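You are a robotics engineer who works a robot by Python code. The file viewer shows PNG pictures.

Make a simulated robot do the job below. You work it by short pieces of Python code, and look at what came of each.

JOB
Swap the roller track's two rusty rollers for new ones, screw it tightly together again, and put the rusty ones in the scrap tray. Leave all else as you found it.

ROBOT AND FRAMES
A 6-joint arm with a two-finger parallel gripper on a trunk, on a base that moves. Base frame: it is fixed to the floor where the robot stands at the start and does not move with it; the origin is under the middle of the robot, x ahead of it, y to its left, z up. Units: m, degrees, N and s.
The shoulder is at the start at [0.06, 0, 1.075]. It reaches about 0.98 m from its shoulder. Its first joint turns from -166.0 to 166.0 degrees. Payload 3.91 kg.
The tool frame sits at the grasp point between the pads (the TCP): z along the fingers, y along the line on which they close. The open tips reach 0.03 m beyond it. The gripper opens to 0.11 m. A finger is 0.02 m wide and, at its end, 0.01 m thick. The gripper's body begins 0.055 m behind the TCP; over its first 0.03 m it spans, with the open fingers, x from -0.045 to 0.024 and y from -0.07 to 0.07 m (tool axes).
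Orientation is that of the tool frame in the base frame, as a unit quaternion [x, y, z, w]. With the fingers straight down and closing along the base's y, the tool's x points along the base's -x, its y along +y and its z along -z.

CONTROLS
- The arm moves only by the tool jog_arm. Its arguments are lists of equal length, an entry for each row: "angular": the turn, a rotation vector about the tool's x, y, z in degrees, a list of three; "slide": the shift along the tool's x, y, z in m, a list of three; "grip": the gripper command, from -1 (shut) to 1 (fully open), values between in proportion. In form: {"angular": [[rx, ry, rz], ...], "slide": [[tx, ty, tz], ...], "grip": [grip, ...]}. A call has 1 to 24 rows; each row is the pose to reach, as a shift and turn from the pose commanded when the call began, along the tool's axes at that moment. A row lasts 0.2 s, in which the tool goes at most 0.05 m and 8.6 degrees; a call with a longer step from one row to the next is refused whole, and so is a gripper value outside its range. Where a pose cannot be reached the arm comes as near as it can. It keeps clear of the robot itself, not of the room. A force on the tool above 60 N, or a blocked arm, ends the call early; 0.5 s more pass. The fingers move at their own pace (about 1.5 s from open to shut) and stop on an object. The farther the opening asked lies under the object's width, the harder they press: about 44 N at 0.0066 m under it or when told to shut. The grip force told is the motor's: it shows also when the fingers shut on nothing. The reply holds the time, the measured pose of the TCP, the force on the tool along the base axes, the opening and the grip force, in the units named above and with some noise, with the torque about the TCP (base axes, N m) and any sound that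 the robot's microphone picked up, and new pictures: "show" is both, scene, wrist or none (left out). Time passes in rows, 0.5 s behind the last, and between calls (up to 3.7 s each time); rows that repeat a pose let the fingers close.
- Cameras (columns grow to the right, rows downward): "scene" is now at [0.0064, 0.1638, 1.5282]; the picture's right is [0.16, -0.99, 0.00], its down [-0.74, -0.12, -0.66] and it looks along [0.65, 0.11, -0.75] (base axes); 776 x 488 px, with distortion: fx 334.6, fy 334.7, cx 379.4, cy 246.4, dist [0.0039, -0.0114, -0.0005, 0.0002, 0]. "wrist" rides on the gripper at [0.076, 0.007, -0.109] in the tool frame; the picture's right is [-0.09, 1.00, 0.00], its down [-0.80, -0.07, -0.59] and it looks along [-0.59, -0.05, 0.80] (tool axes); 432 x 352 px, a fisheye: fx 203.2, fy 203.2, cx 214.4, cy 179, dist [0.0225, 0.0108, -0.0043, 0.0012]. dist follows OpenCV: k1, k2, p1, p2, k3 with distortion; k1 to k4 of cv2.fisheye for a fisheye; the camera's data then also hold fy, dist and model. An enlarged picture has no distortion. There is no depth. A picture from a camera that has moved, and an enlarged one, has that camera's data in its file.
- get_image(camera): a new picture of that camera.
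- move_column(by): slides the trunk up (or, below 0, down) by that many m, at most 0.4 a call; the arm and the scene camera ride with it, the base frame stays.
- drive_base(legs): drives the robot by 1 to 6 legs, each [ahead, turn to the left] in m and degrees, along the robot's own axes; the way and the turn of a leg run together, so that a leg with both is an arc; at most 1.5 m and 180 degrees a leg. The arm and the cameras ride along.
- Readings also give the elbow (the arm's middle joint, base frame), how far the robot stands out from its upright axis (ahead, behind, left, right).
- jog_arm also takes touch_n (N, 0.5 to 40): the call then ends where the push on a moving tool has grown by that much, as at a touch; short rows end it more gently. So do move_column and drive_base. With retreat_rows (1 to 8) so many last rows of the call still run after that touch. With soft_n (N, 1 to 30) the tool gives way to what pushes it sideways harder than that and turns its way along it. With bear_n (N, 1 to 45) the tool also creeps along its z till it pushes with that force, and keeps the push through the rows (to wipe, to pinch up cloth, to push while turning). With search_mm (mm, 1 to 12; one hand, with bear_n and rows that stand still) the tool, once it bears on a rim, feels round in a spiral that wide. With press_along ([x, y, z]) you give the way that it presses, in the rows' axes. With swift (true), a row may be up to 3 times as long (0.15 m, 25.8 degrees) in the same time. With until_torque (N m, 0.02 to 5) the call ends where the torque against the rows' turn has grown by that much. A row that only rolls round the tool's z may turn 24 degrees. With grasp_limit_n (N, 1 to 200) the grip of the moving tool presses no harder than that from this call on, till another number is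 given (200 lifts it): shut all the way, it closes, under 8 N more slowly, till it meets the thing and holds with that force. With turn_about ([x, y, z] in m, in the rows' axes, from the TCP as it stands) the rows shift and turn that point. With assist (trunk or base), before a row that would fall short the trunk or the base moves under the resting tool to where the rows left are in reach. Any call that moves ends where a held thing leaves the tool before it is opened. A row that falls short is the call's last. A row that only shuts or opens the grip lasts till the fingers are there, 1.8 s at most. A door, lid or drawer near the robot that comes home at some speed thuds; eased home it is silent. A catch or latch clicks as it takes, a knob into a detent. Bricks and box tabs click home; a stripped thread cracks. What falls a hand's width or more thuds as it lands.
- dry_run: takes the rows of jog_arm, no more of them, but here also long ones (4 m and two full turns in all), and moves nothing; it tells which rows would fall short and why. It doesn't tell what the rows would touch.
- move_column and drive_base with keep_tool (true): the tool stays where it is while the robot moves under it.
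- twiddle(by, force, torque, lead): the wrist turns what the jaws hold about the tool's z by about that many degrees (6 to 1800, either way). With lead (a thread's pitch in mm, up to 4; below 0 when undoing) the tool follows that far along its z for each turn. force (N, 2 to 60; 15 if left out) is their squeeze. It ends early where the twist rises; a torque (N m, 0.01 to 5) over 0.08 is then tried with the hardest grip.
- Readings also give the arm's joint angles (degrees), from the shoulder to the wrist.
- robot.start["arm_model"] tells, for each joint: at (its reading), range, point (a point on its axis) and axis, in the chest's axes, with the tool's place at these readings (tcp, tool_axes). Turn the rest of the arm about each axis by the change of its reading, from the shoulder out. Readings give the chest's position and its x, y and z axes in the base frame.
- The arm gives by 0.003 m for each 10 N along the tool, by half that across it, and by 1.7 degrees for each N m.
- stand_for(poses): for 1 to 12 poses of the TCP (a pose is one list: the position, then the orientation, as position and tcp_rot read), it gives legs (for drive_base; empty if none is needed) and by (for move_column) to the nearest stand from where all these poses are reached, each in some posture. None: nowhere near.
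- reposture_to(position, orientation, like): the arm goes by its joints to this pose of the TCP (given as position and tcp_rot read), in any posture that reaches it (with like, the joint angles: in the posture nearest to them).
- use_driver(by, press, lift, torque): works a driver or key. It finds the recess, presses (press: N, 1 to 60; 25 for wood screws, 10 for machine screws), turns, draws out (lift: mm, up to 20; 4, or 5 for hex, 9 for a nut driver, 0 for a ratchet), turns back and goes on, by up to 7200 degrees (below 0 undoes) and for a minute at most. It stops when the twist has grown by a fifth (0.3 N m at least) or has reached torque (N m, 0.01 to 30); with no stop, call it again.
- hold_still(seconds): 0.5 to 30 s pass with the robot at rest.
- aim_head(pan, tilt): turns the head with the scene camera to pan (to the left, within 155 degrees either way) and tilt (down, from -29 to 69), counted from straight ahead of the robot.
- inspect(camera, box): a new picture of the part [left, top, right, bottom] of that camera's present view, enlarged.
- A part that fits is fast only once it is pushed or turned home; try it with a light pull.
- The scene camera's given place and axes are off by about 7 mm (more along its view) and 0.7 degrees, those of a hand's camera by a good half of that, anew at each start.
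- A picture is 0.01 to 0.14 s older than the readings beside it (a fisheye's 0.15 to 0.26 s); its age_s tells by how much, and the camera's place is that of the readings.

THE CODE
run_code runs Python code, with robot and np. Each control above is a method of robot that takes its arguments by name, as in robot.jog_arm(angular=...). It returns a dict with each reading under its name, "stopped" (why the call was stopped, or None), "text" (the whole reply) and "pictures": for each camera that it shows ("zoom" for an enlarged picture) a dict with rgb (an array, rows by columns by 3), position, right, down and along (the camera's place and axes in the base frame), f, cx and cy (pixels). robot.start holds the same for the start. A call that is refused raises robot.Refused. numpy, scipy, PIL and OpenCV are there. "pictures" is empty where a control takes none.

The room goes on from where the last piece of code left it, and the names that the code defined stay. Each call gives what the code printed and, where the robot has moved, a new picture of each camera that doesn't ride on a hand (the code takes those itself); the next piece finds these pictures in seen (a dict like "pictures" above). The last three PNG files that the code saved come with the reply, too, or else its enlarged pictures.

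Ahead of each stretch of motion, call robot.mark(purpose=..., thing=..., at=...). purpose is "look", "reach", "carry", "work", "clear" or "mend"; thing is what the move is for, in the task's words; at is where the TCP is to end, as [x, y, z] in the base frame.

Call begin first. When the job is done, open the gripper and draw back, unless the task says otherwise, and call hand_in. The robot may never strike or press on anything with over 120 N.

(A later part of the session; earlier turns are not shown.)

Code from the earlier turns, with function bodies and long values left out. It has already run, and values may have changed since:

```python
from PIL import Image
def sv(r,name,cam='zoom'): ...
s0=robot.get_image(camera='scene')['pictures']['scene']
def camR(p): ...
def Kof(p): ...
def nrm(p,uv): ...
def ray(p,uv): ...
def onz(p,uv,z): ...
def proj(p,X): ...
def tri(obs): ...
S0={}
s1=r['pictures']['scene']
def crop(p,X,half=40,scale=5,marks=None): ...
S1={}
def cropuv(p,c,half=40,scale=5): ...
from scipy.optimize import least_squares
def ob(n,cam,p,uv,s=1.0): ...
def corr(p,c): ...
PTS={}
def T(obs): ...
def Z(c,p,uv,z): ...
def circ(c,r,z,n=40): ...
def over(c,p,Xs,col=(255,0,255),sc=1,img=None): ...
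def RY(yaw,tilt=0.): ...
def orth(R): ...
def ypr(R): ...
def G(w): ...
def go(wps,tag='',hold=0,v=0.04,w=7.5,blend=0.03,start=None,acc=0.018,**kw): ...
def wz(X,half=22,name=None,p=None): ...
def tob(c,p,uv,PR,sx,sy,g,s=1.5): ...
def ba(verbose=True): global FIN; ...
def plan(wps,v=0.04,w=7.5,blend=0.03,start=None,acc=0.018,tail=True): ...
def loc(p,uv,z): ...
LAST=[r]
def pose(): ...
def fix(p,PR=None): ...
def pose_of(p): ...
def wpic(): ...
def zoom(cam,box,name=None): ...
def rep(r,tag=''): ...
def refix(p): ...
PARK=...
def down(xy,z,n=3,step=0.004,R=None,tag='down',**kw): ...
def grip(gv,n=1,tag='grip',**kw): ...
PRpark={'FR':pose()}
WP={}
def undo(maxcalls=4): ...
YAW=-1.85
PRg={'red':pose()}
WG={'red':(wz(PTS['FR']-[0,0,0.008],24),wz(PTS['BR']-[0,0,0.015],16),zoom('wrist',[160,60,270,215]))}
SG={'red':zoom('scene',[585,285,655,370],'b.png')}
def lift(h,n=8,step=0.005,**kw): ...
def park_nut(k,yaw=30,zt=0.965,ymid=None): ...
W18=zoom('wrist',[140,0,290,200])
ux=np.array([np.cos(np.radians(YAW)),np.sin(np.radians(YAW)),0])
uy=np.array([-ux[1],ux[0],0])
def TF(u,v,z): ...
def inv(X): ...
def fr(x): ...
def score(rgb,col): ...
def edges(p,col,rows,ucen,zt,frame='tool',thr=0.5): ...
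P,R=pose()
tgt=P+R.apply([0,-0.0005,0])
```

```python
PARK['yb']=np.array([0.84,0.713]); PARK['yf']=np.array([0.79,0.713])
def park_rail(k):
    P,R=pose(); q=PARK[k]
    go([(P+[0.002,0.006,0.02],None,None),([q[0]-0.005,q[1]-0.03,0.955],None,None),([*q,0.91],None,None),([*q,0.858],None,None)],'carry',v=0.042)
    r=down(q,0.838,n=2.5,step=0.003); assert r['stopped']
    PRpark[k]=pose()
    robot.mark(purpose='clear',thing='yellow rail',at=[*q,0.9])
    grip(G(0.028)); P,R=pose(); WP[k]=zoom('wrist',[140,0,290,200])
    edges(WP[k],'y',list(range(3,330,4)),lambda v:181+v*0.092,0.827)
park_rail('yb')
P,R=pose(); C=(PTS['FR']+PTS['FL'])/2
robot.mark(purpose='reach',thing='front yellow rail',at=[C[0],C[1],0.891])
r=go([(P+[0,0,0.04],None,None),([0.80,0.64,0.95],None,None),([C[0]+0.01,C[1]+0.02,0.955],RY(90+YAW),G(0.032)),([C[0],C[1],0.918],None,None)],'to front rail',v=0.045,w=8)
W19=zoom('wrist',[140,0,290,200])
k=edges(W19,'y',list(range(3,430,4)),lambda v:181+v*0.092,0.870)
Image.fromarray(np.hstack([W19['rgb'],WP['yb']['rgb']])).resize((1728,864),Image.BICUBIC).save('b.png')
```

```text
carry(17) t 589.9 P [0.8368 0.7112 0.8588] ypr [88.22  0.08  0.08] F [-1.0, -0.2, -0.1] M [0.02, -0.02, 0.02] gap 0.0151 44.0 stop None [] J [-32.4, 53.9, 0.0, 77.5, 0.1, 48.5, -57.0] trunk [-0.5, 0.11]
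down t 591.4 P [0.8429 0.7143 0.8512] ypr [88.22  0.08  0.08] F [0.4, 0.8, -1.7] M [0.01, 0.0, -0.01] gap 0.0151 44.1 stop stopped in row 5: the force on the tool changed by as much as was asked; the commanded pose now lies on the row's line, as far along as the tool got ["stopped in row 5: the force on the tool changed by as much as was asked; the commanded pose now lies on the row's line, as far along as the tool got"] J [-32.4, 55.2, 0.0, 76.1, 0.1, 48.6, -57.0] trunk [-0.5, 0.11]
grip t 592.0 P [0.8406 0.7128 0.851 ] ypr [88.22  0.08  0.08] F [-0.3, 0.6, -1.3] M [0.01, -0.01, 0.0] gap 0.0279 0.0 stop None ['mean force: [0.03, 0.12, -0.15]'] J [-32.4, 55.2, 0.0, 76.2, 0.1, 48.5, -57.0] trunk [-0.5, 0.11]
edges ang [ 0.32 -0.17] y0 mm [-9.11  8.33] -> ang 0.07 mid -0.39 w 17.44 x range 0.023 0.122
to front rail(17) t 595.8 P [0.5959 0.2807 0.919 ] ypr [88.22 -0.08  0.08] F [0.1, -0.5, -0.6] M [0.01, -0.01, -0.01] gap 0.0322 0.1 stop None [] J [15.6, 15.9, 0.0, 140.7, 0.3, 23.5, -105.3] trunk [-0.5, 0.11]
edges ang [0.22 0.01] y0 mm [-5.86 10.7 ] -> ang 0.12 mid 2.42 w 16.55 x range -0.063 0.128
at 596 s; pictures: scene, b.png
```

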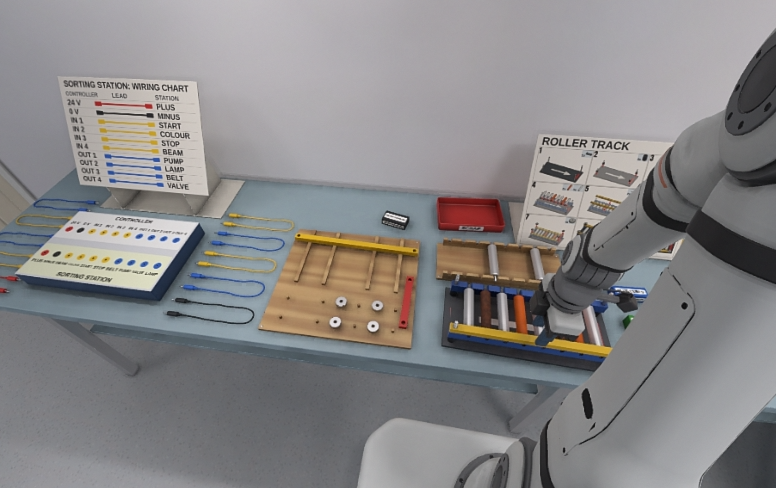

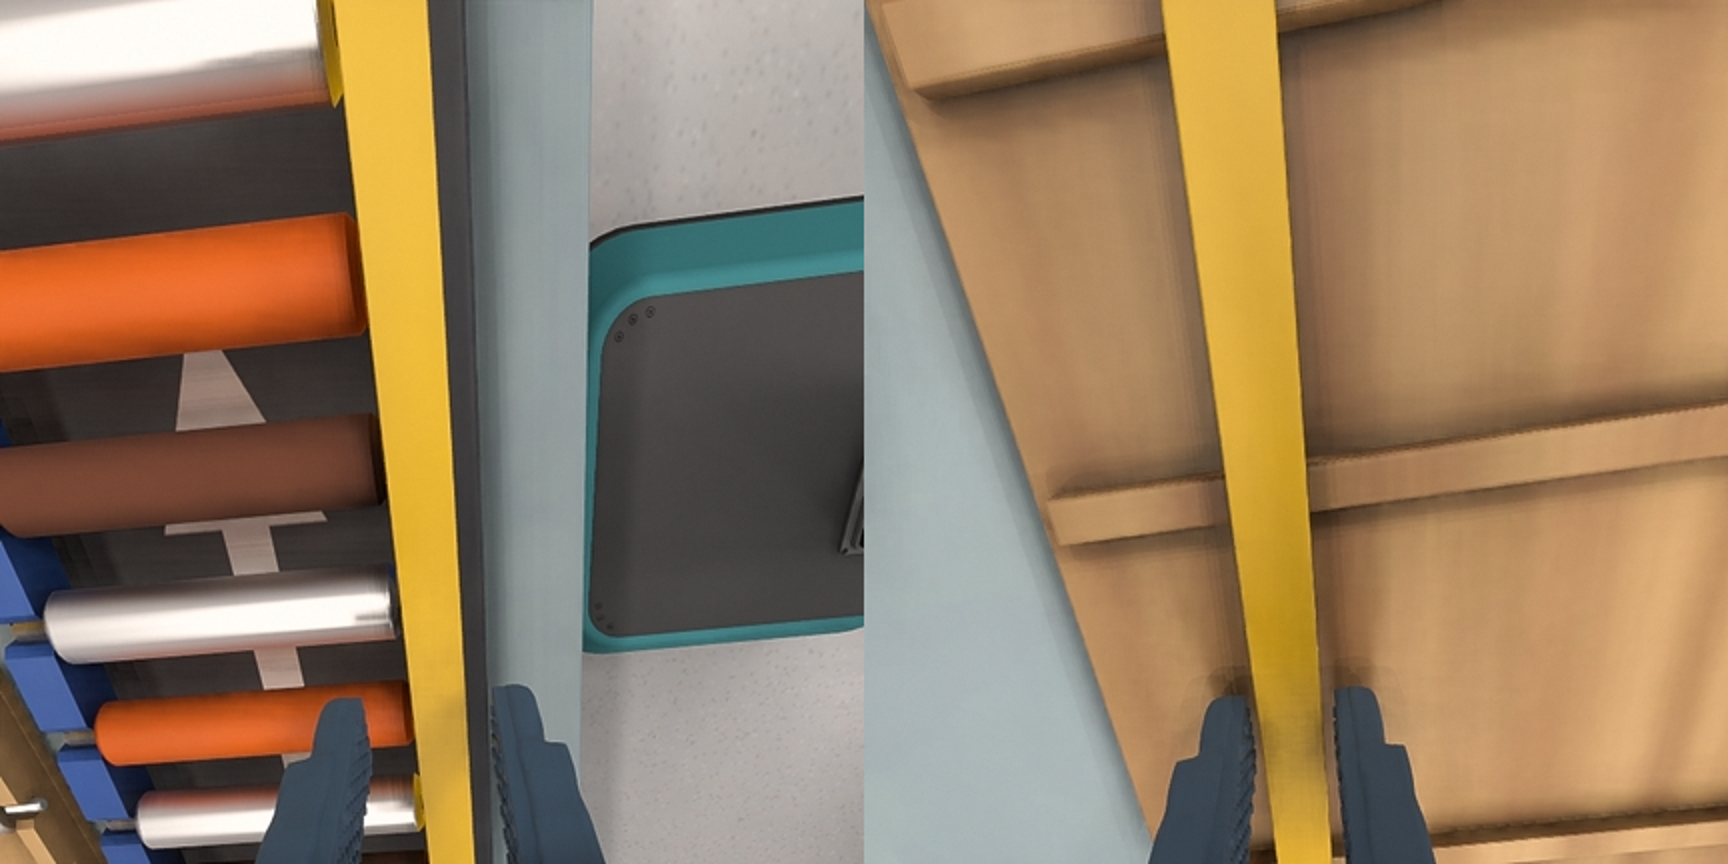

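```python
P,R=pose(); tgt=P+R.apply([0.0005,0.0023,0]); tgt[2]=0.8912
r=go([(tgt,R,G(0.026))],'at front rail',acc=0.012)
grip(-1)
PRg['yf']=pose(); WG['yf']=zoom('wrist',[140,0,290,200]); SG['yf']=zoom('scene',[430,300,490,345])
edges(WG['yf'],'y',list(range(3,330,4)),lambda v:181+v*0.092,0.870)
assert 0.014<LAST[0]['finger_gap']<0.017 and np.linalg.norm(LAST[0]['ft_force'])<6
robot.mark(purpose='carry',thing='front yellow rail',at=[*PARK['yf'],0.848])
r=lift(0.046)
PRg['yf_up']=pose(); WG['yf_up']=zoom('wrist',[140,0,290,200]); SG['yf_up']=zoom('scene',[430,300,490,345])
edges(WG['yf_up'],'y',list(range(3,330,4)),lambda v:181+v*0.092,0.916)
Image.fromarray(np.hstack([WG['yf']['rgb'],WG['yf_up']['rgb']])).save('a.png'); Image.fromarray(np.hstack([SG['yf']['rgb'],SG['yf_up']['rgb']])).save('b.png')
```

```text
at front rail(4) t 597.0 P [0.5944 0.2811 0.892 ] ypr [88.22 -0.08  0.08] F [0.1, 0.2, -0.3] M [0.0, -0.01, -0.02] gap 0.0258 0.1 stop None [] J [15.8, 20.4, 0.0, 141.6, 0.3, 18.2, -105.5] trunk [-0.5, 0.11]
grip t 597.7 P [0.5944 0.2811 0.8918] ypr [88.22 -0.08  0.08] F [0.7, -0.3, -0.3] M [-0.05, 0.03, 0.0] gap 0.0151 44.2 stop None ['mean force: [0.13, 0.14, 0.14]'] J [15.8, 20.4, 0.0, 141.5, 0.2, 18.2, -105.4] trunk [-0.5, 0.11]
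edges ang [ 0.17 -0.11] y0 mm [-8.06  8.49] -> ang 0.03 mid 0.22 w 16.55 x range 0.024 0.122
lift t 600.1 P [0.593  0.2805 0.9372] ypr [88.22 -0.08  0.08] F [-0.4, 0.2, -0.5] M [0.04, -0.06, -0.01] gap 0.015 44.3 stop None [] J [15.8, 13.0, 0.0, 140.5, 0.2, 26.5, -105.4] trunk [-0.5, 0.11]
edges ang [ 0.31 -0.14] y0 mm [-8.24  8.42] -> ang 0.09 mid 0.09 w 16.66 x range 0.025 0.121
at 600 s; pictures: scene, a.png, b.png
```

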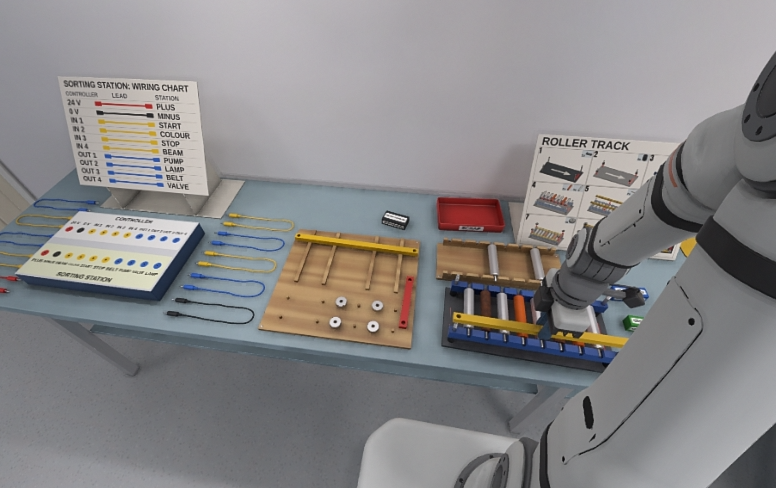

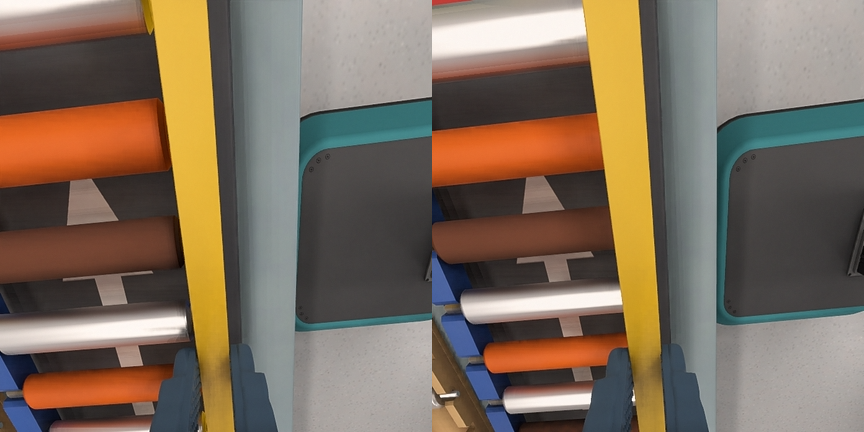

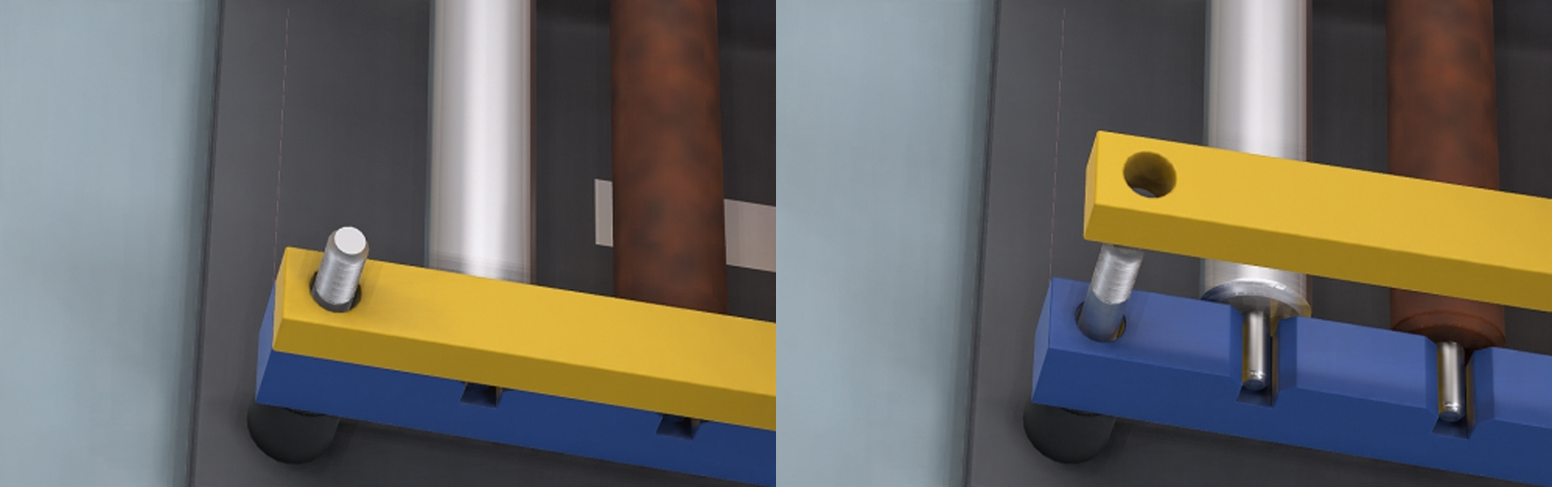

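```python
def park_rail(k):
    P,R=pose(); q=PARK[k]
    go([(P+[0.002,0.006,0.02],None,None),([q[0]-0.015,q[1]-0.03,0.955],None,None),([*q,0.91],None,None),([*q,0.858],None,None)],'carry',v=0.042)
    r=down(q,0.838,n=4,step=0.003); assert r['stopped']
    PRpark[k]=pose()
    robot.mark(purpose='clear',thing='yellow rail',at=[*q,0.9])
    grip(G(0.028)); P,R=pose(); WP[k]=zoom('wrist',[140,0,290,200])
    edges(WP[k],'y',list(range(3,330,4)),lambda v:181+v*0.092,0.827)
park_rail('yf')
def slot(k,z): return TF(0,0.0005-(k-4.5)*0.038,z)
P,R=pose(); C=slot(2,0.912)
robot.mark(purpose='reach',thing='rusty roller (second place)',at=slot(2,0.874).tolist())
r=go([(P+[0,0,0.04],None,None),([0.775,0.66,0.95],RY(75),None),([C[0]+0.005,C[1]+0.02,0.955],RY(YAW),G(0.027)),(C,None,None)],'to roller 2',v=0.045,w=8)
W20=zoom('wrist',[150,20,290,215])
Image.fromarray(W20['rgb']).resize((864,864),Image.BICUBIC).save('a.png')
for n,a,b in [('FL',(919-776+6,306),(893-776,763-487)),('FR',(1428-776,320),(1331-776,781-487)),('BR',(1380-776,124),(1337-776,633-487)),('BL',(920-776,109),(932-776,618-487))]:
    print('tray',n,T([('s',S1['tray'],a),('s',S0['tray'],b)]), Z('s',S1['tray'],a,0.83))
print('wall',Z('s',S1['tray'],(100,86),0.80),Z('s',S1['tray'],(700,128),0.80))
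print('chart',Z('s',s1,(518,251),0.80),T([('s',s1,(539,134)),('s',s0,(408,88))]))
```

```text
carry(17) t 603.9 P [0.791  0.713  0.8566] ypr [88.22 -0.08  0.08] F [0.2, 0.1, -0.9] M [0.03, -0.02, -0.01] gap 0.015 44.4 stop None [] J [-34.8, 49.7, 0.0, 87.1, 0.3, 43.3, -54.8] trunk [-0.5, 0.11]
down t 605.2 P [0.7883 0.7145 0.8514] ypr [88.22 -0.08  0.08] F [0.8, 0.7, 0.1] M [0.1, -0.02, 0.03] gap 0.015 44.2 stop stopped in row 4: the force on the tool changed by as much as was asked; the commanded pose now lies on the row's line, as far along as the tool got ["stopped in row 4: the force on the tool changed by as much as was asked; the commanded pose now lies on the row's line, as far along as the tool got"] J [-34.9, 50.0, 0.0, 87.3, 0.3, 42.7, -54.8] trunk [-0.5, 0.11]
grip t 605.7 P [0.7901 0.7129 0.8516] ypr [88.22 -0.08  0.08] F [-0.3, -0.6, 0.2] M [-0.04, -0.02, -0.02] gap 0.0279 0.0 stop None ['mean force: [-0.06, 0.24, 0.76]'] J [-34.8, 50.0, 0.0, 87.4, 0.3, 42.7, -54.9] trunk [-0.5, 0.11]
edges ang [ 0.29 -0.17] y0 mm [-8.78  8.62] -> ang 0.06 mid -0.08 w 17.4 x range 0.023 0.122
to roller 2(17) t 609.5 P [0.6598 0.3743 0.9134] ypr [-1.72 -0.23 -0.23] F [0.2, -0.6, -0.3] M [0.01, 0.02, -0.01] gap 0.027 0.0 stop None [] J [-1.2, 21.2, 0.0, 132.5, -0.7, 26.5, 2.4] trunk [-0.5, 0.11]
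tray FL (array([0.957 , 0.4849, 0.8269]), array([1.4, 1.4])) [0.952  0.4858 0.83  ]
tray FR (array([0.9776, 0.2976, 0.8241]), array([0.8, 0.8])) [0.9703 0.3002 0.83  ]
tray BR (array([1.0796, 0.3095, 0.8316]), array([0.1, 0.1])) [1.0817 0.3089 0.83  ]
tray BL (array([1.0614, 0.492 , 0.8335]), array([0.2, 0.2])) [1.066  0.4916 0.83  ]
wall [1.1148 0.5084 0.8   ] [1.1213 0.2593 0.8   ]
chart [0.901  0.2603 0.8   ] (array([1.063 , 0.2667, 1.0668]), array([0.3, 0.3]))
at 610 s; pictures: scene, a.png
```

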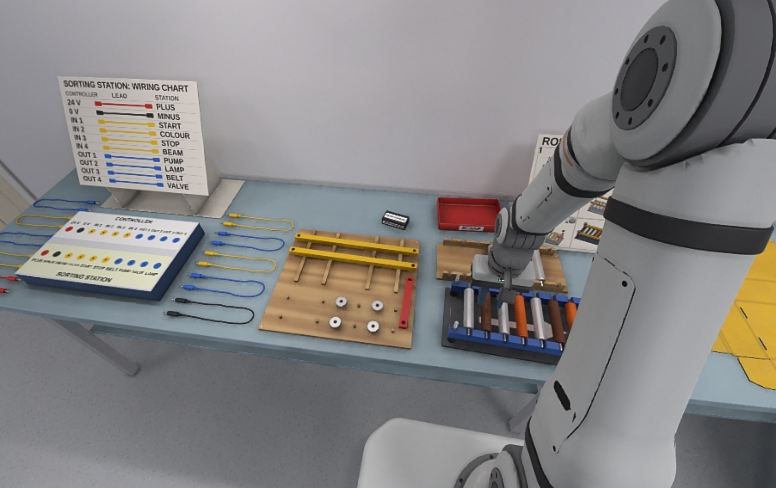

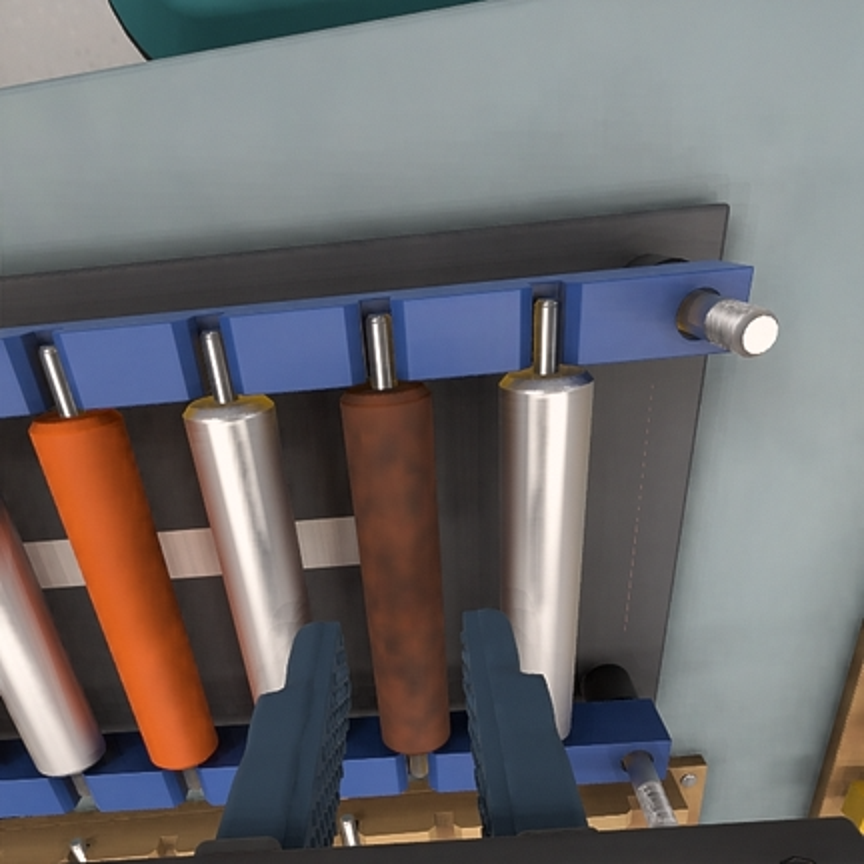

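```python
def cyl(p,pairs,z):
    """centre line points of a lying cylinder from left/right silhouette pixel pairs"""
    q=corr(p,'w'); out=[]
    for a,b in pairs:
        o,d1=ray(q,a);_,d2=ray(q,b); d=(d1+d2); X=o+d*(z-o[2])/d[2]; out.append(X)
    return np.array(out)
c=cyl(W20,[((343/2,410/2),(434/2,403/2)),((380/2,735/2),(450/2,730/2))],0.851); print([inv(x) for x in c]); P,R=pose(); print('tool',R.inv().apply(c-P), inv(P))
print('axle end',inv(loc(W20,(377/2,314/2),0.851)[0]),'body front top',inv(loc(W20,(386/2,405/2),0.8615)[0]),'body back top',inv(loc(W20,(416/2,753/2),0.8605)[0]))
print('FL stud',inv(loc(W20,(761/2,335/2),0.8882)[0]))
print('blue front rail edges',inv(loc(W20,(460/2,295/2),0.858)[0]),inv(loc(W20,(460/2,375/2),0.858)[0]),'back',inv(loc(W20,(360/2,760/2),0.858)[0]))
# new rollers: silhouettes in several views
def fitroll(E,x0):
    def f(x):
        a=np.array([np.cos(x[1]),np.sin(x[1]),0]); out=[]
        for c,p,uv in E:
            o,d=ray(corr(p,c),uv); n=np.cross(d,a); n/=np.linalg.norm(n); out.append(abs((np.array([0.835,x[0],x[2]])-o)@n)-x[3])
        return np.r_[np.array(out)*1e3,(x[3]-0.0107)*3e3]
    s=least_squares(f,x0); print(s.x,np.degrees(s.x[1]),s.fun.round(1)); return s.x
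Wy=WG['yb_up']
N1=fitroll([('s',S1['rack'],uv) for uv in[(310,150),(354,150),(324,290),(368,290)]]+[('s',S0['rack'],uv) for uv in[(326,183),(365,190),(294,300),(333,305)]]+[('w',Wy,(u/2,v/2)) for u,v in[(80,770),(80,816),(290,746),(290,797)]],[0.335,0,0.83,0.0107])
N2=fitroll([('s',S1['rack'],uv) for uv in[(538,175),(583,170),(567,315),(613,315)]]+[('s',S0['rack'],uv) for uv in[(553,203),(596,205),(533,325),(579,328)]]+[('w',Wy,(u/2,v/2)) for u,v in[(5,475),(5,549),(200,448),(200,523)]],[0.22,0,0.83,0.0107])
print('axle ends',loc(Wy,(265/2,476/2),N2[2])[0],Z('s',S1['rack'],(599,354),N2[2]),Z('s',S1['rack'],(351,329),N1[2]))
```

```text
[array([-0.0472,  0.0963,  0.851 ]), array([0.0481, 0.0955, 0.851 ])]
tool [[ 0.0471  0.0005  0.0626]
 [-0.0481 -0.0006  0.0622]] [0.0002 0.0962 0.9134]
axle end [-0.066   0.0956  0.851 ] body front top [-0.0497  0.0963  0.8615] body back top [0.0487 0.0957 0.8605]
FL stud [-0.0613  0.1638  0.8882]
blue front rail edges [-0.0688  0.1134  0.858 ] [-0.0538  0.1128  0.858 ] back [0.0521 0.0781 0.858 ]
[0.3392 0.0058 0.8286 0.0103] 0.3349613673822925 [ 0.5  0.1 -0.1 -0.7 -1.3 -0.  -1.9 -0.6 -0.8  0.1  0.1  0.8 -1.3]
[0.2269 0.006  0.828  0.0105] 0.3436962365020287 [-0.2 -0.1 -0.6 -1.1 -0.5  0.2 -1.3  1.3 -0.5  0.8 -0.7  0.8 -0.6]
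axle ends [0.7662 0.2268 0.828 ] [0.7669 0.2264 0.828 ] [0.7648 0.3386 0.8286]
at 610 s; pictures: none, as the robot has not moved
```

```python
r=go([(TF(0,0.096,0.8748),RY(YAW),None)],'at roller 2',acc=0.012,touch_n=10); assert not r['stopped']
grip(-1,grasp_limit_n=30)
PRg['r2']=pose(); WG['r2']=zoom('wrist',[150,20,290,215])
robot.mark(purpose='carry',thing='rusty roller',at=[1.03,0.398,0.838])
r=lift(0.03); assert not r['stopped']
WG['r2_up']=zoom('wrist',[150,20,290,215])
Image.fromarray(np.hstack([WG['r2']['rgb'],WG['r2_up']['rgb']])).resize((1728,864),Image.BICUBIC).save('a.png')
P,R=pose()
wp=[(P+[0.005,0,0.035],None,None),([0.85,0.39,0.955],RY(-50,3),None),([1.022,0.398,0.92],RY(-85,6),None),([1.028,0.398,0.85],None,None)]
a=plan(wp,v=0.045,w=8); print(len(a['grip'])); print(robot.dry_run(**a)['text'])
```

```text
at roller 2(5) t 611.5 P [0.6586 0.3739 0.8757] ypr [-2.18  0.11 -0.23] F [-0.6, -0.3, 0.6] M [-0.02, 0.0, -0.02] gap 0.027 0.0 stop None [] J [-1.2, 26.8, 0.0, 133.3, -0.7, 19.7, 2.9] trunk [-0.5, 0.11]
grip t 612.5 P [0.6589 0.3737 0.8745] ypr [-2.06  0.12  0.11] F [-0.3, -0.3, -0.6] M [0.01, -0.03, -0.01] gap 0.0206 28.2 stop None ['mean force: [0.04, -0.05, 0.04]'] J [-0.8, 26.8, 0.0, 133.4, 0.7, 19.7, 1.2] trunk [-0.5, 0.11]
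lift t 614.2 P [0.6583 0.3747 0.9045] ypr [-2.06  0.12  0.11] F [0.1, 0.9, -0.7] M [-0.01, -0.04, 0.01] gap 0.0206 27.8 stop None [] J [-0.9, 22.3, 0.0, 133.0, 0.6, 24.5, 1.3] trunk [-0.5, 0.11]
17
every row is in reach
at 614 s; pictures: scene, a.png
```

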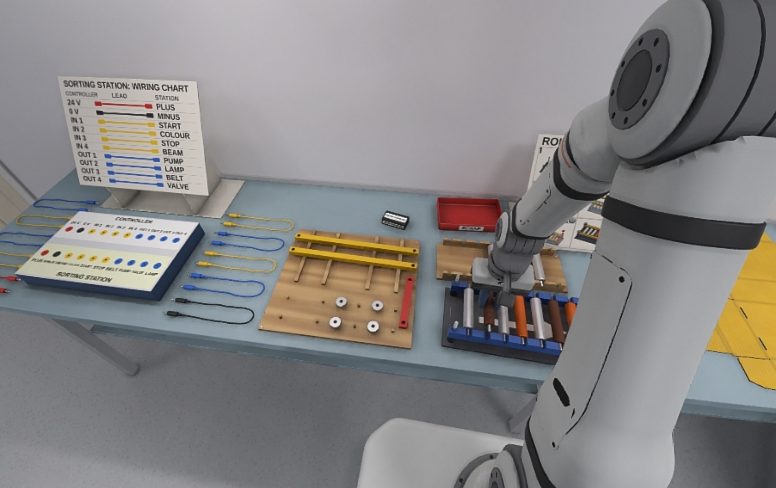

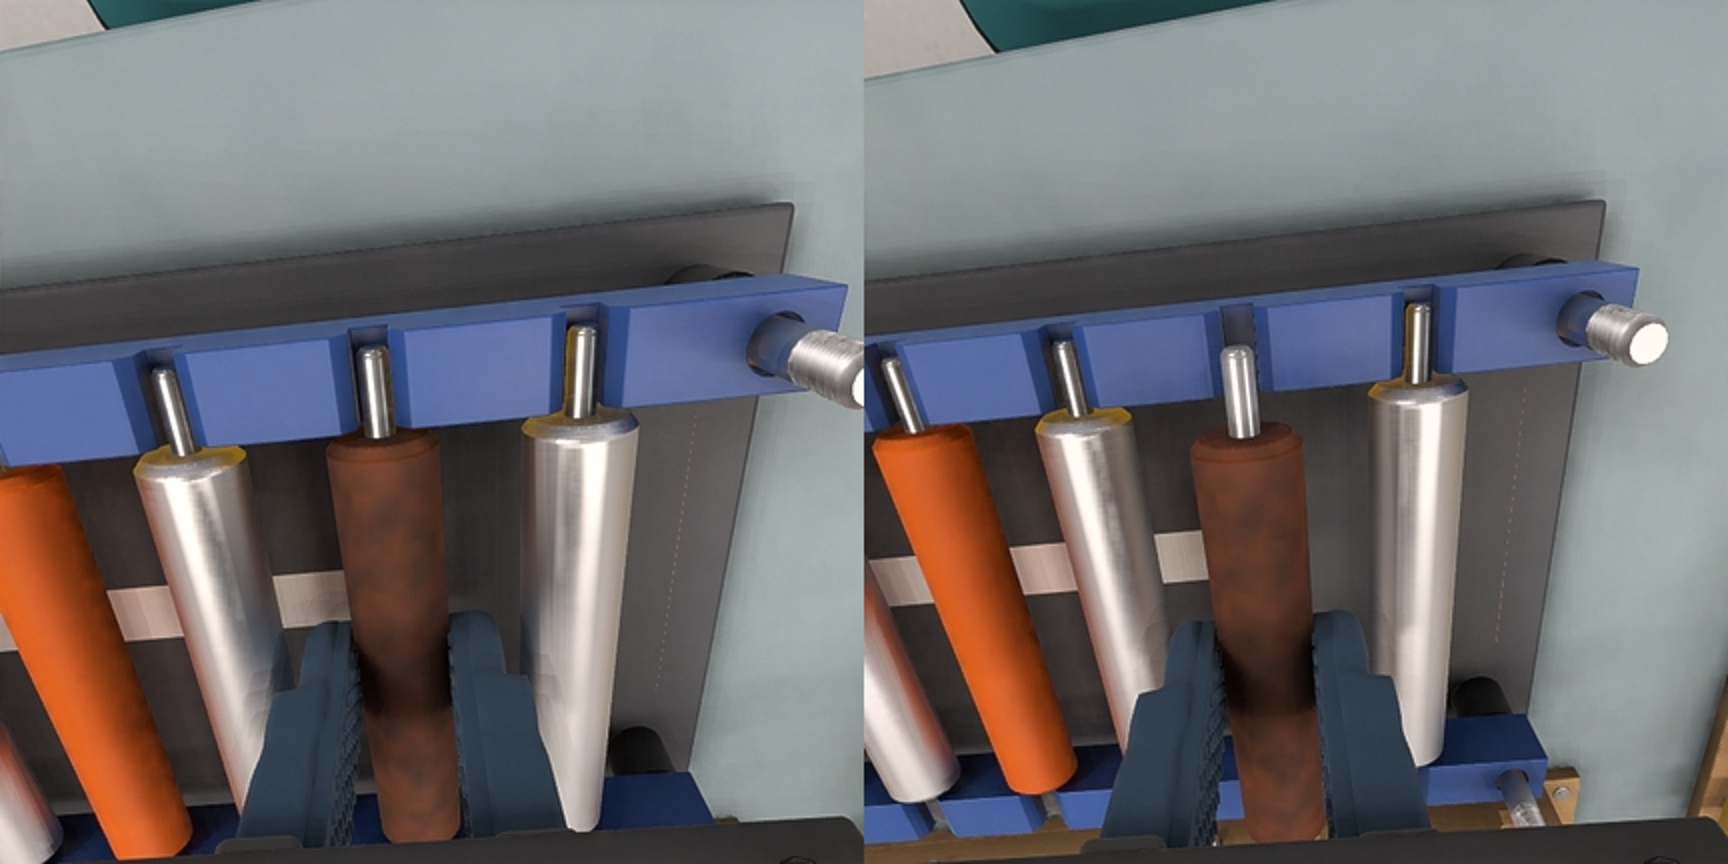

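```python
r=go(wp,'to tray',v=0.045,w=8)
W21=wpic(); Image.fromarray(W21['rgb']).resize((864,704),Image.LANCZOS).save('a.png')
zoom('scene',[420,150,520,245],'b.png');
```

```text
to tray(17) t 618.0 P [1.0292 0.3958 0.8507] ypr [-84.61   5.92   0.03] F [0.5, 0.1, -0.3] M [0.0, -0.03, 0.0] gap 0.0206 27.9 stop None [] J [-2.9, 66.8, 0.0, 51.7, -0.3, 55.6, 86.5] trunk [-0.5, 0.11]
at 618 s; pictures: scene, a.png, b.png
```

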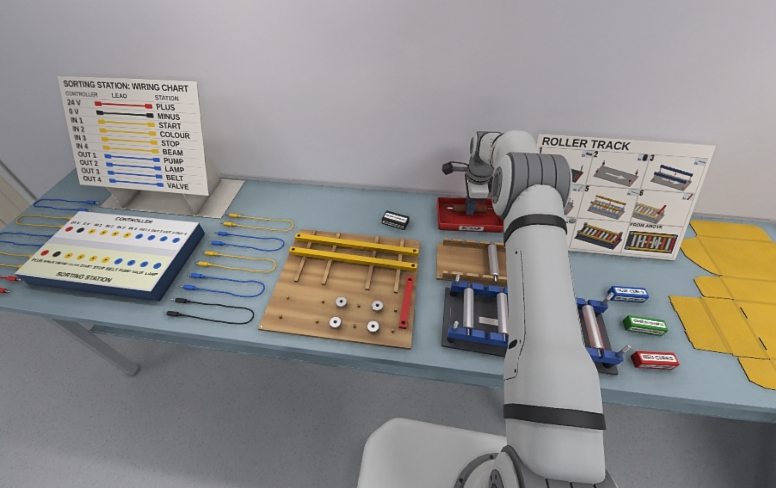

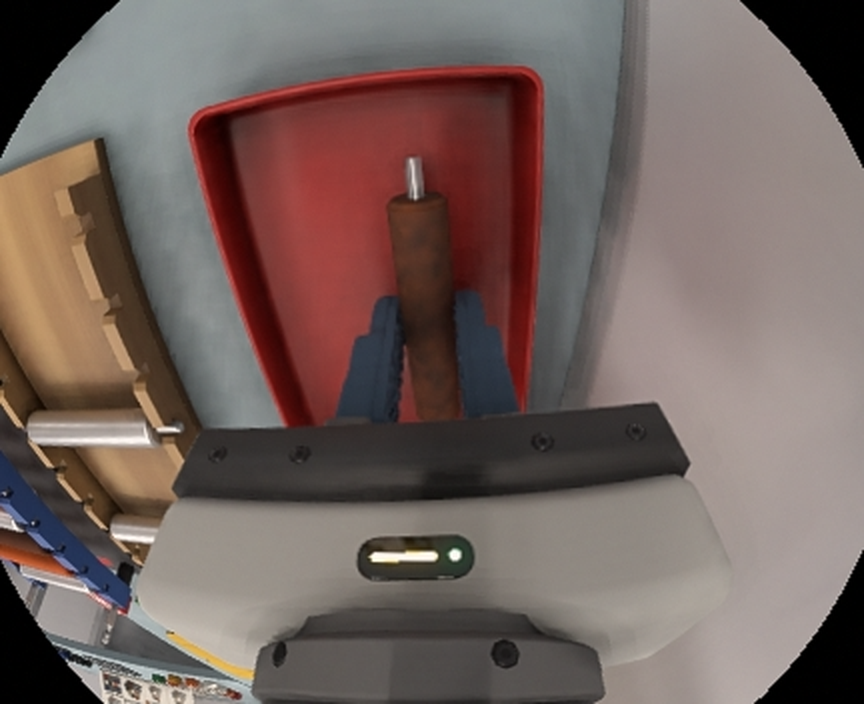

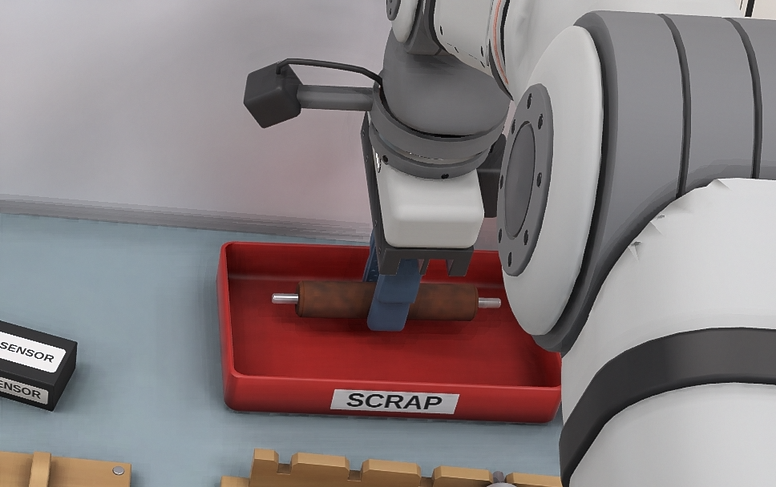

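```python
P,R=pose()
r=down(P[:2],0.828,n=4,step=0.003); assert r['stopped']
robot.mark(purpose='clear',thing='rusty roller',at=[1.02,0.396,0.9])
grip(G(0.031)); P,R=pose()
wt=zoom('wrist',[90,20,290,215])
NC1=np.array([0.8325,0.339]); NC2=np.array([0.8335,0.2268])
robot.mark(purpose='reach',thing='new roller',at=[*NC1,0.852])
r=go([(P+[-0.005,0,0.05],None,None),([0.97,0.385,0.925],RY(-65,4),None),([NC1[0]+0.005,NC1[1],0.92],RY(0.3),G(0.032)),([*NC1,0.887],None,None)],'to new 1',v=0.045,w=8)
W22=zoom('wrist',[150,20,290,215])
Image.fromarray(np.hstack([W22['rgb'],wt['rgb']])).resize((1728,864),Image.BICUBIC).save('a.png')
```

```text
down t 619.7 P [1.0297 0.396  0.8403] ypr [-84.55   5.9    0.36] F [0.1, -0.4, 0.3] M [0.05, -0.02, 0.0] gap 0.0206 27.8 stop stopped in row 6: the force on the tool changed by as much as was asked; the commanded pose now lies on the row's line, as far along as the tool got ["stopped in row 6: the force on the tool changed by as much as was asked; the commanded pose now lies on the row's line, as far along as the tool got"] J [-2.9, 67.6, 0.0, 51.6, 0.2, 54.9, 86.2] trunk [-0.5, 0.11]
grip t 620.4 P [1.0298 0.3962 0.8401] ypr [-84.85   5.92  -0.14] F [0.0, -0.5, 0.3] M [-0.01, -0.02, -0.02] gap 0.0306 0.1 stop None ['mean force: [-0.14, -0.02, 0.62]'] J [-3.0, 67.6, 0.0, 51.6, -0.3, 54.9, 86.9] trunk [-0.5, 0.11]
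to new 1(17) t 623.9 P [0.8327 0.3396 0.8873] ypr [ 0.34 -0.23  0.23] F [-0.2, 0.2, 0.0] M [0.0, 0.01, 0.01] gap 0.0306 0.0 stop None [] J [2.6, 40.4, 0.0, 100.5, 0.3, 39.1, -4.2] trunk [-0.5, 0.11]
at 624 s; pictures: scene, a.png
```

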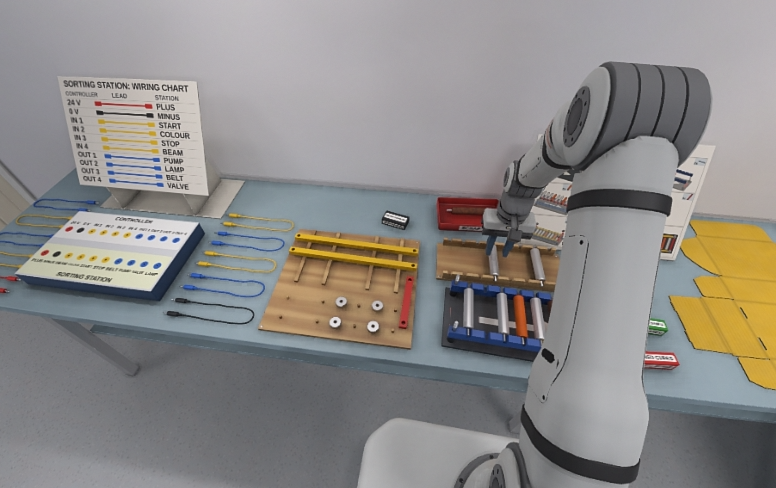

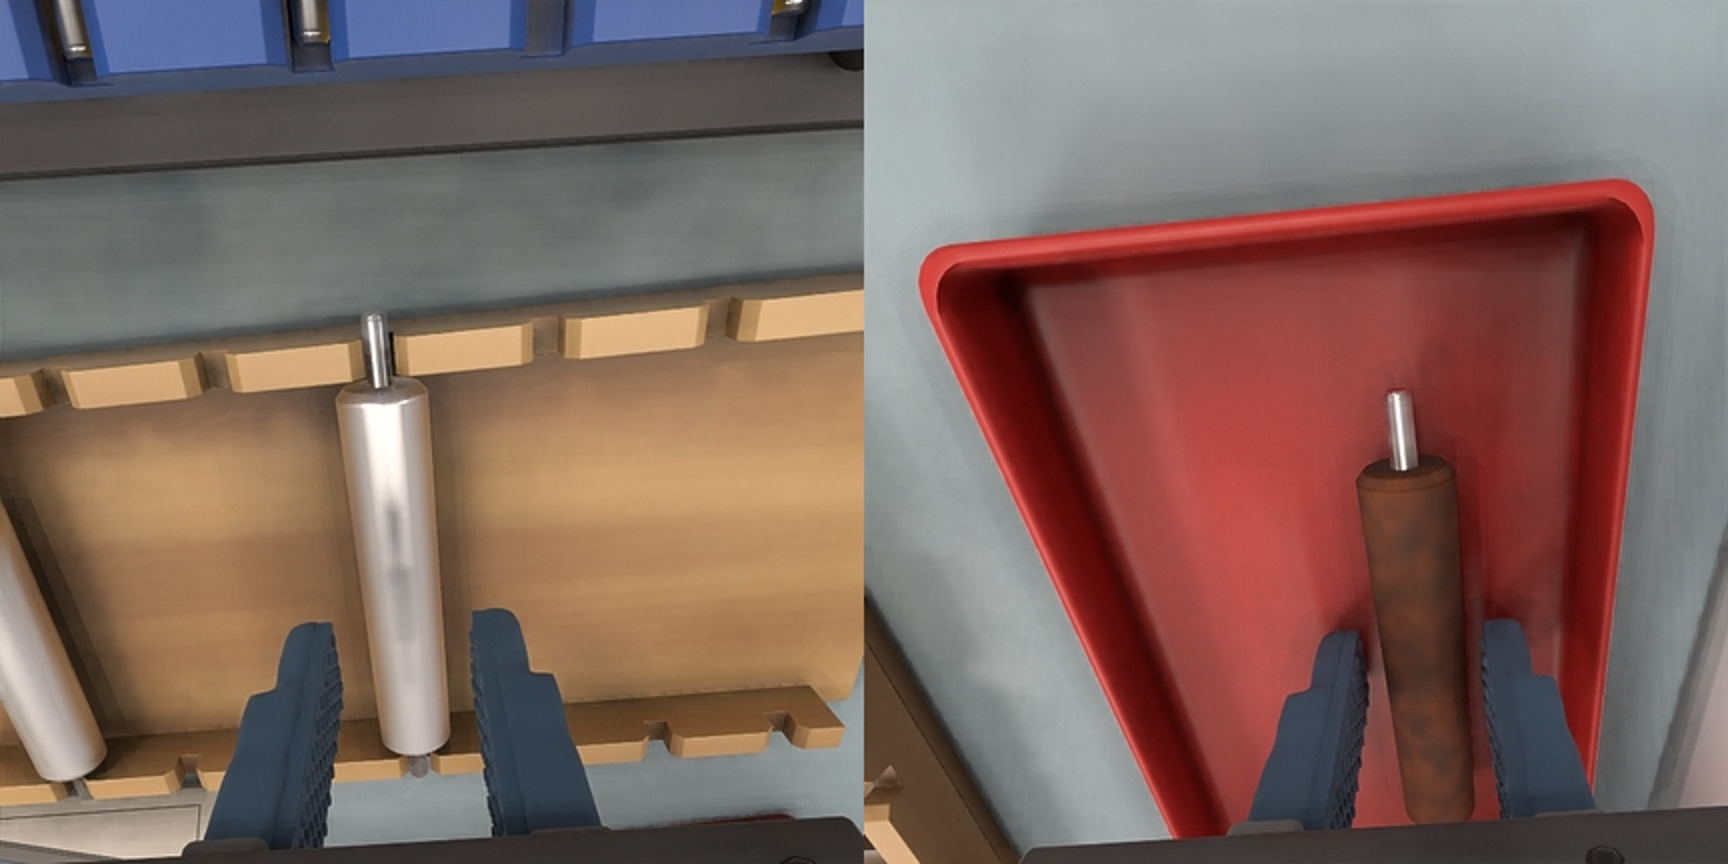

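```python
c=cyl(W22,[((336/2,404/2),(429/2,398/2)),((380/2,738/2),(450/2,733/2))],0.828); P,R=pose(); ct=R.inv().apply(c-P); print('tool',ct)
ae=loc(W22,(374/2,313/2),0.828)[1]; print('axle end',ae,'ref',loc(W20,(377/2,314/2),0.851)[1])
dx=ae[0]-0.0662; tgt=P+R.apply([dx,ct[:,1].mean(),0]); tgt[2]=0.8515; print(tgt)
r=go([(tgt,RY(0.3),G(0.03))],'at new 1',acc=0.012)
grip(-1,grasp_limit_n=30)
robot.mark(purpose='carry',thing='new roller',at=slot(2,0.8745).tolist())
WG['n1']=zoom('wrist',[150,20,290,215])
P,R=pose()
r=go([(P+[0,0,0.02],None,None),(P+[-0.003,0,0.075],None,None),(slot(2,0.93)+[0.003,0,0],RY(YAW),None),(slot(2,0.9),None,None)],'to slot 2',v=0.04,blend=0.025)
W23=zoom('wrist',[150,20,290,215])
Image.fromarray(np.hstack([W23['rgb'],WG['r2_up']['rgb']])).resize((1728,864),Image.BICUBIC).save('a.png')
```

```text
tool [[ 0.049  -0.0007  0.0595]
 [-0.047  -0.0005  0.0591]]
axle end [ 0.0665 -0.0007  0.0596] ref [ 0.066  -0.0002  0.0627]
[0.8324 0.339  0.8515]
at new 1(5) t 625.1 P [0.8325 0.3393 0.8511] ypr [ 0.11  0.34 -0.11] F [0.2, 0.0, -0.4] M [0.0, -0.01, -0.01] gap 0.0306 0.1 stop None [] J [2.4, 44.0, 0.0, 100.8, -0.4, 34.8, -3.4] trunk [-0.5, 0.11]
grip t 626.4 P [0.8321 0.3392 0.8509] ypr [ 0.11  0.34 -0.23] F [0.9, 0.0, 0.8] M [-0.02, 0.0, 0.01] gap 0.0207 25.4 stop None ['mean force: [-0.07, -0.17, -0.09]'] J [2.4, 44.0, 0.0, 100.9, -0.4, 34.7, -3.4] trunk [-0.5, 0.11]
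to slot 2(11) t 628.9 P [0.6581 0.3735 0.9004] ypr [-1.49 -0.23 -0.11] F [0.4, 0.3, -0.8] M [0.02, -0.01, 0.02] gap 0.0207 25.9 stop None [] J [-1.0, 23.2, 0.0, 133.0, -0.1, 24.0, 1.5] trunk [-0.5, 0.11]
at 629 s; pictures: scene, a.png
```

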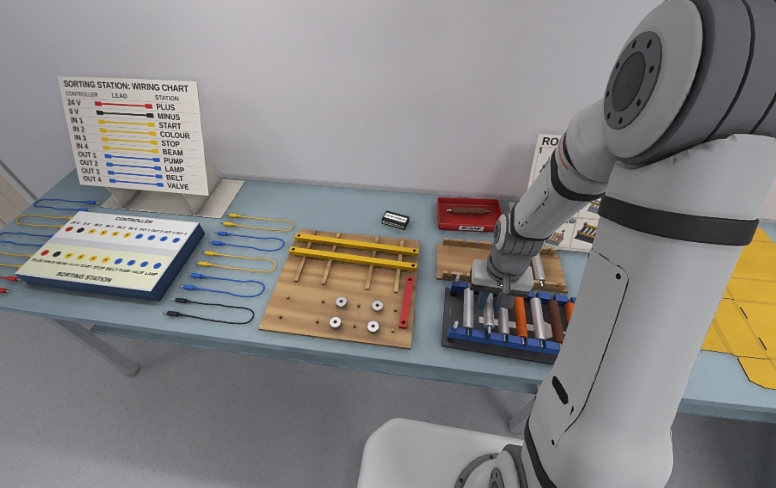

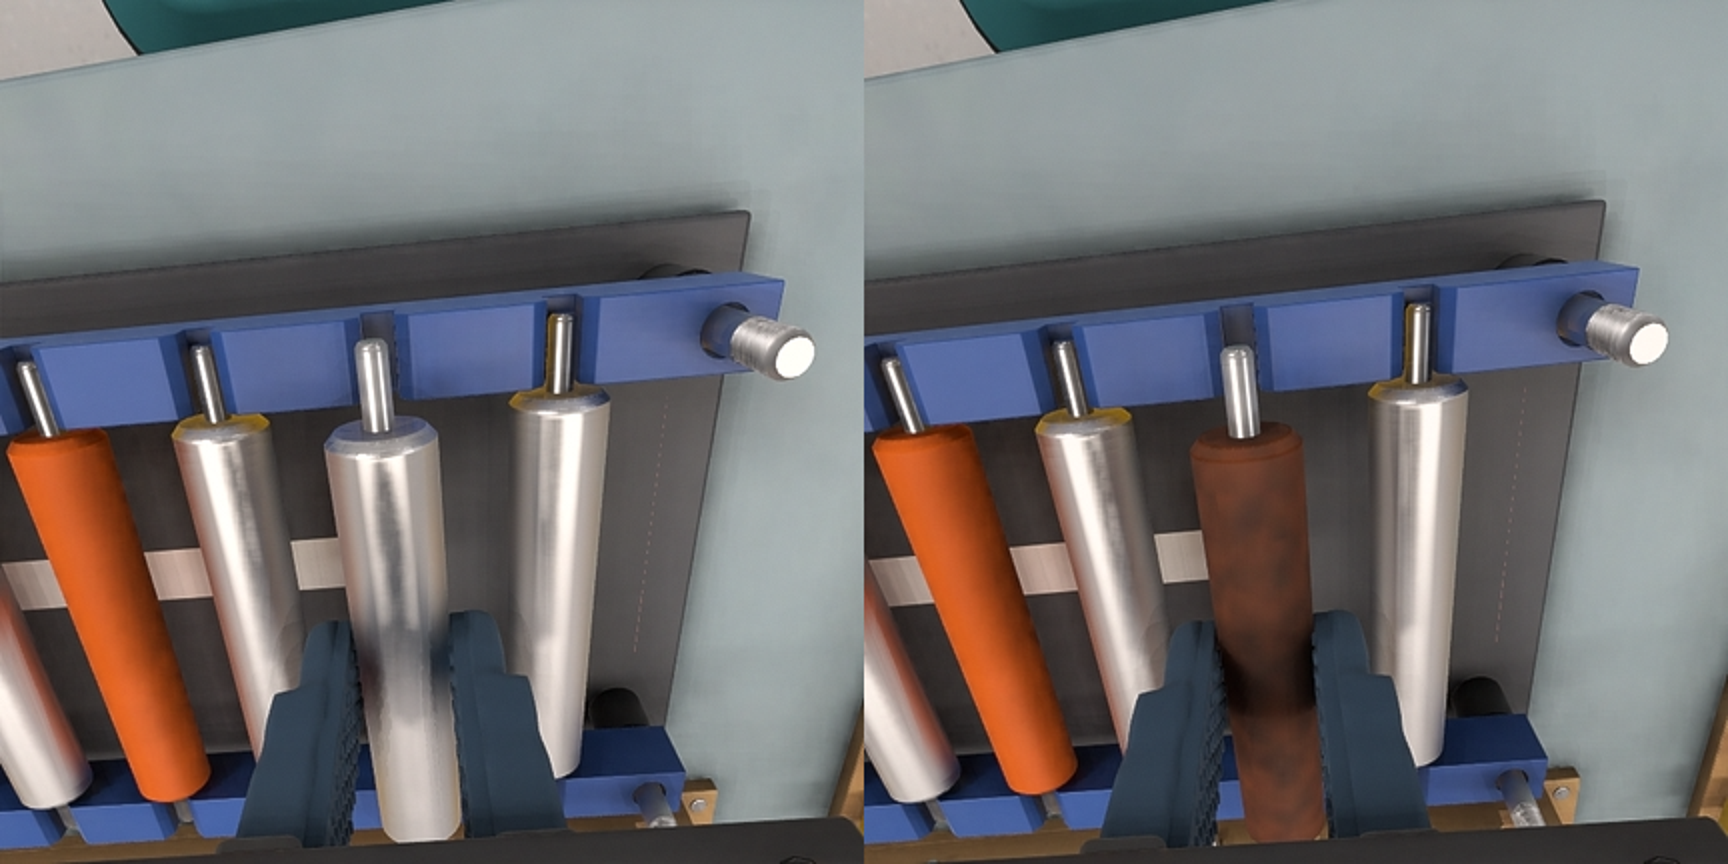

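```python
def toolpt(p,uv,zt):
    P,R=p['PR']; o,d=ray(corr(p,'w'),uv); o=R.inv().apply(o-P); d=R.inv().apply(d); return o+d*(zt-o[2])/d[2]
for nm,p,st,ax,nf,nb in [('new',W23,(795,350),(371,339),(379,334),None),('old up',WG['r2_up'],(784,343),(373,345),(374,326),None)]:
    X=loc(p,(st[0]/2,st[1]/2),0.8882)[0]; a=toolpt(p,(ax[0]/2,ax[1]/2),0.0235); P,R=p['PR']
    print(nm,'stud',inv(X),'axle tool',a,'axle track',inv(P+R.apply(a)),'notch',inv(loc(p,(nf[0]/2,nf[1]/2),0.849)[0]),'tcp',inv(P))
p=WG['r2'];P,R=p['PR'];print('old in',inv(P+R.apply(toolpt(p,(373/2,345/2),0.0235))),'neigh',inv(loc(p,(587/2,324/2),0.851)[0]),inv(loc(p,(162/2,369/2),0.851)[0]))
print('neigh now',inv(loc(W23,(563/2,313/2),0.851)[0]),inv(loc(W23,(200/2,345/2),0.851)[0]))
```

```text
new stud [-0.0628  0.1632  0.8882] axle tool [0.0667 0.     0.0235] axle track [-0.0682  0.0949  0.8772] notch [-0.0653  0.0952  0.849 ] tcp [-0.0015  0.0954  0.9004]
old up stud [-0.0623  0.1649  0.8882] axle tool [0.0657 0.0003 0.0235] axle track [-0.067   0.0971  0.8809] notch [-0.0659  0.0962  0.849 ] tcp [-0.0013  0.0966  0.9045]
old in [-0.0664  0.0962  0.8509] neigh [-0.0663  0.133   0.851 ] [-0.066   0.0586  0.851 ]
neigh now [-0.0663  0.1326  0.851 ] [-0.0664  0.0582  0.851 ]
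at 629 s; pictures: none, as the robot has not moved
```

```python
P,R=pose(); t=P+0.0018*ux+0.0004*uy
r=down(t[:2],0.869,n=4,step=0.004,R=RY(-1.9))
W24=zoom('wrist',[150,20,290,215])
Image.fromarray(np.hstack([W24['rgb'],WG['r2']['rgb']])).resize((1728,864),Image.BICUBIC).save('a.png')
```

```text
down t 631.1 P [0.6604 0.3735 0.8739] ypr [-2.06  0.34 -0.01] F [0.5, -0.3, 1.3] M [0.0, 0.0, -0.07] gap 0.0207 25.3 stop stopped in row 8: the force on the tool changed by as much as was asked; the commanded pose now lies on the row's line, as far along as the tool got ["stopped in row 8: the force on the tool changed by as much as was asked; the commanded pose now lies on the row's line, as far along as the tool got"] J [-1.0, 26.9, 0.0, 133.2, 0.0, 19.5, 2.0] trunk [-0.5, 0.11]
at 631 s; pictures: scene, a.png
```

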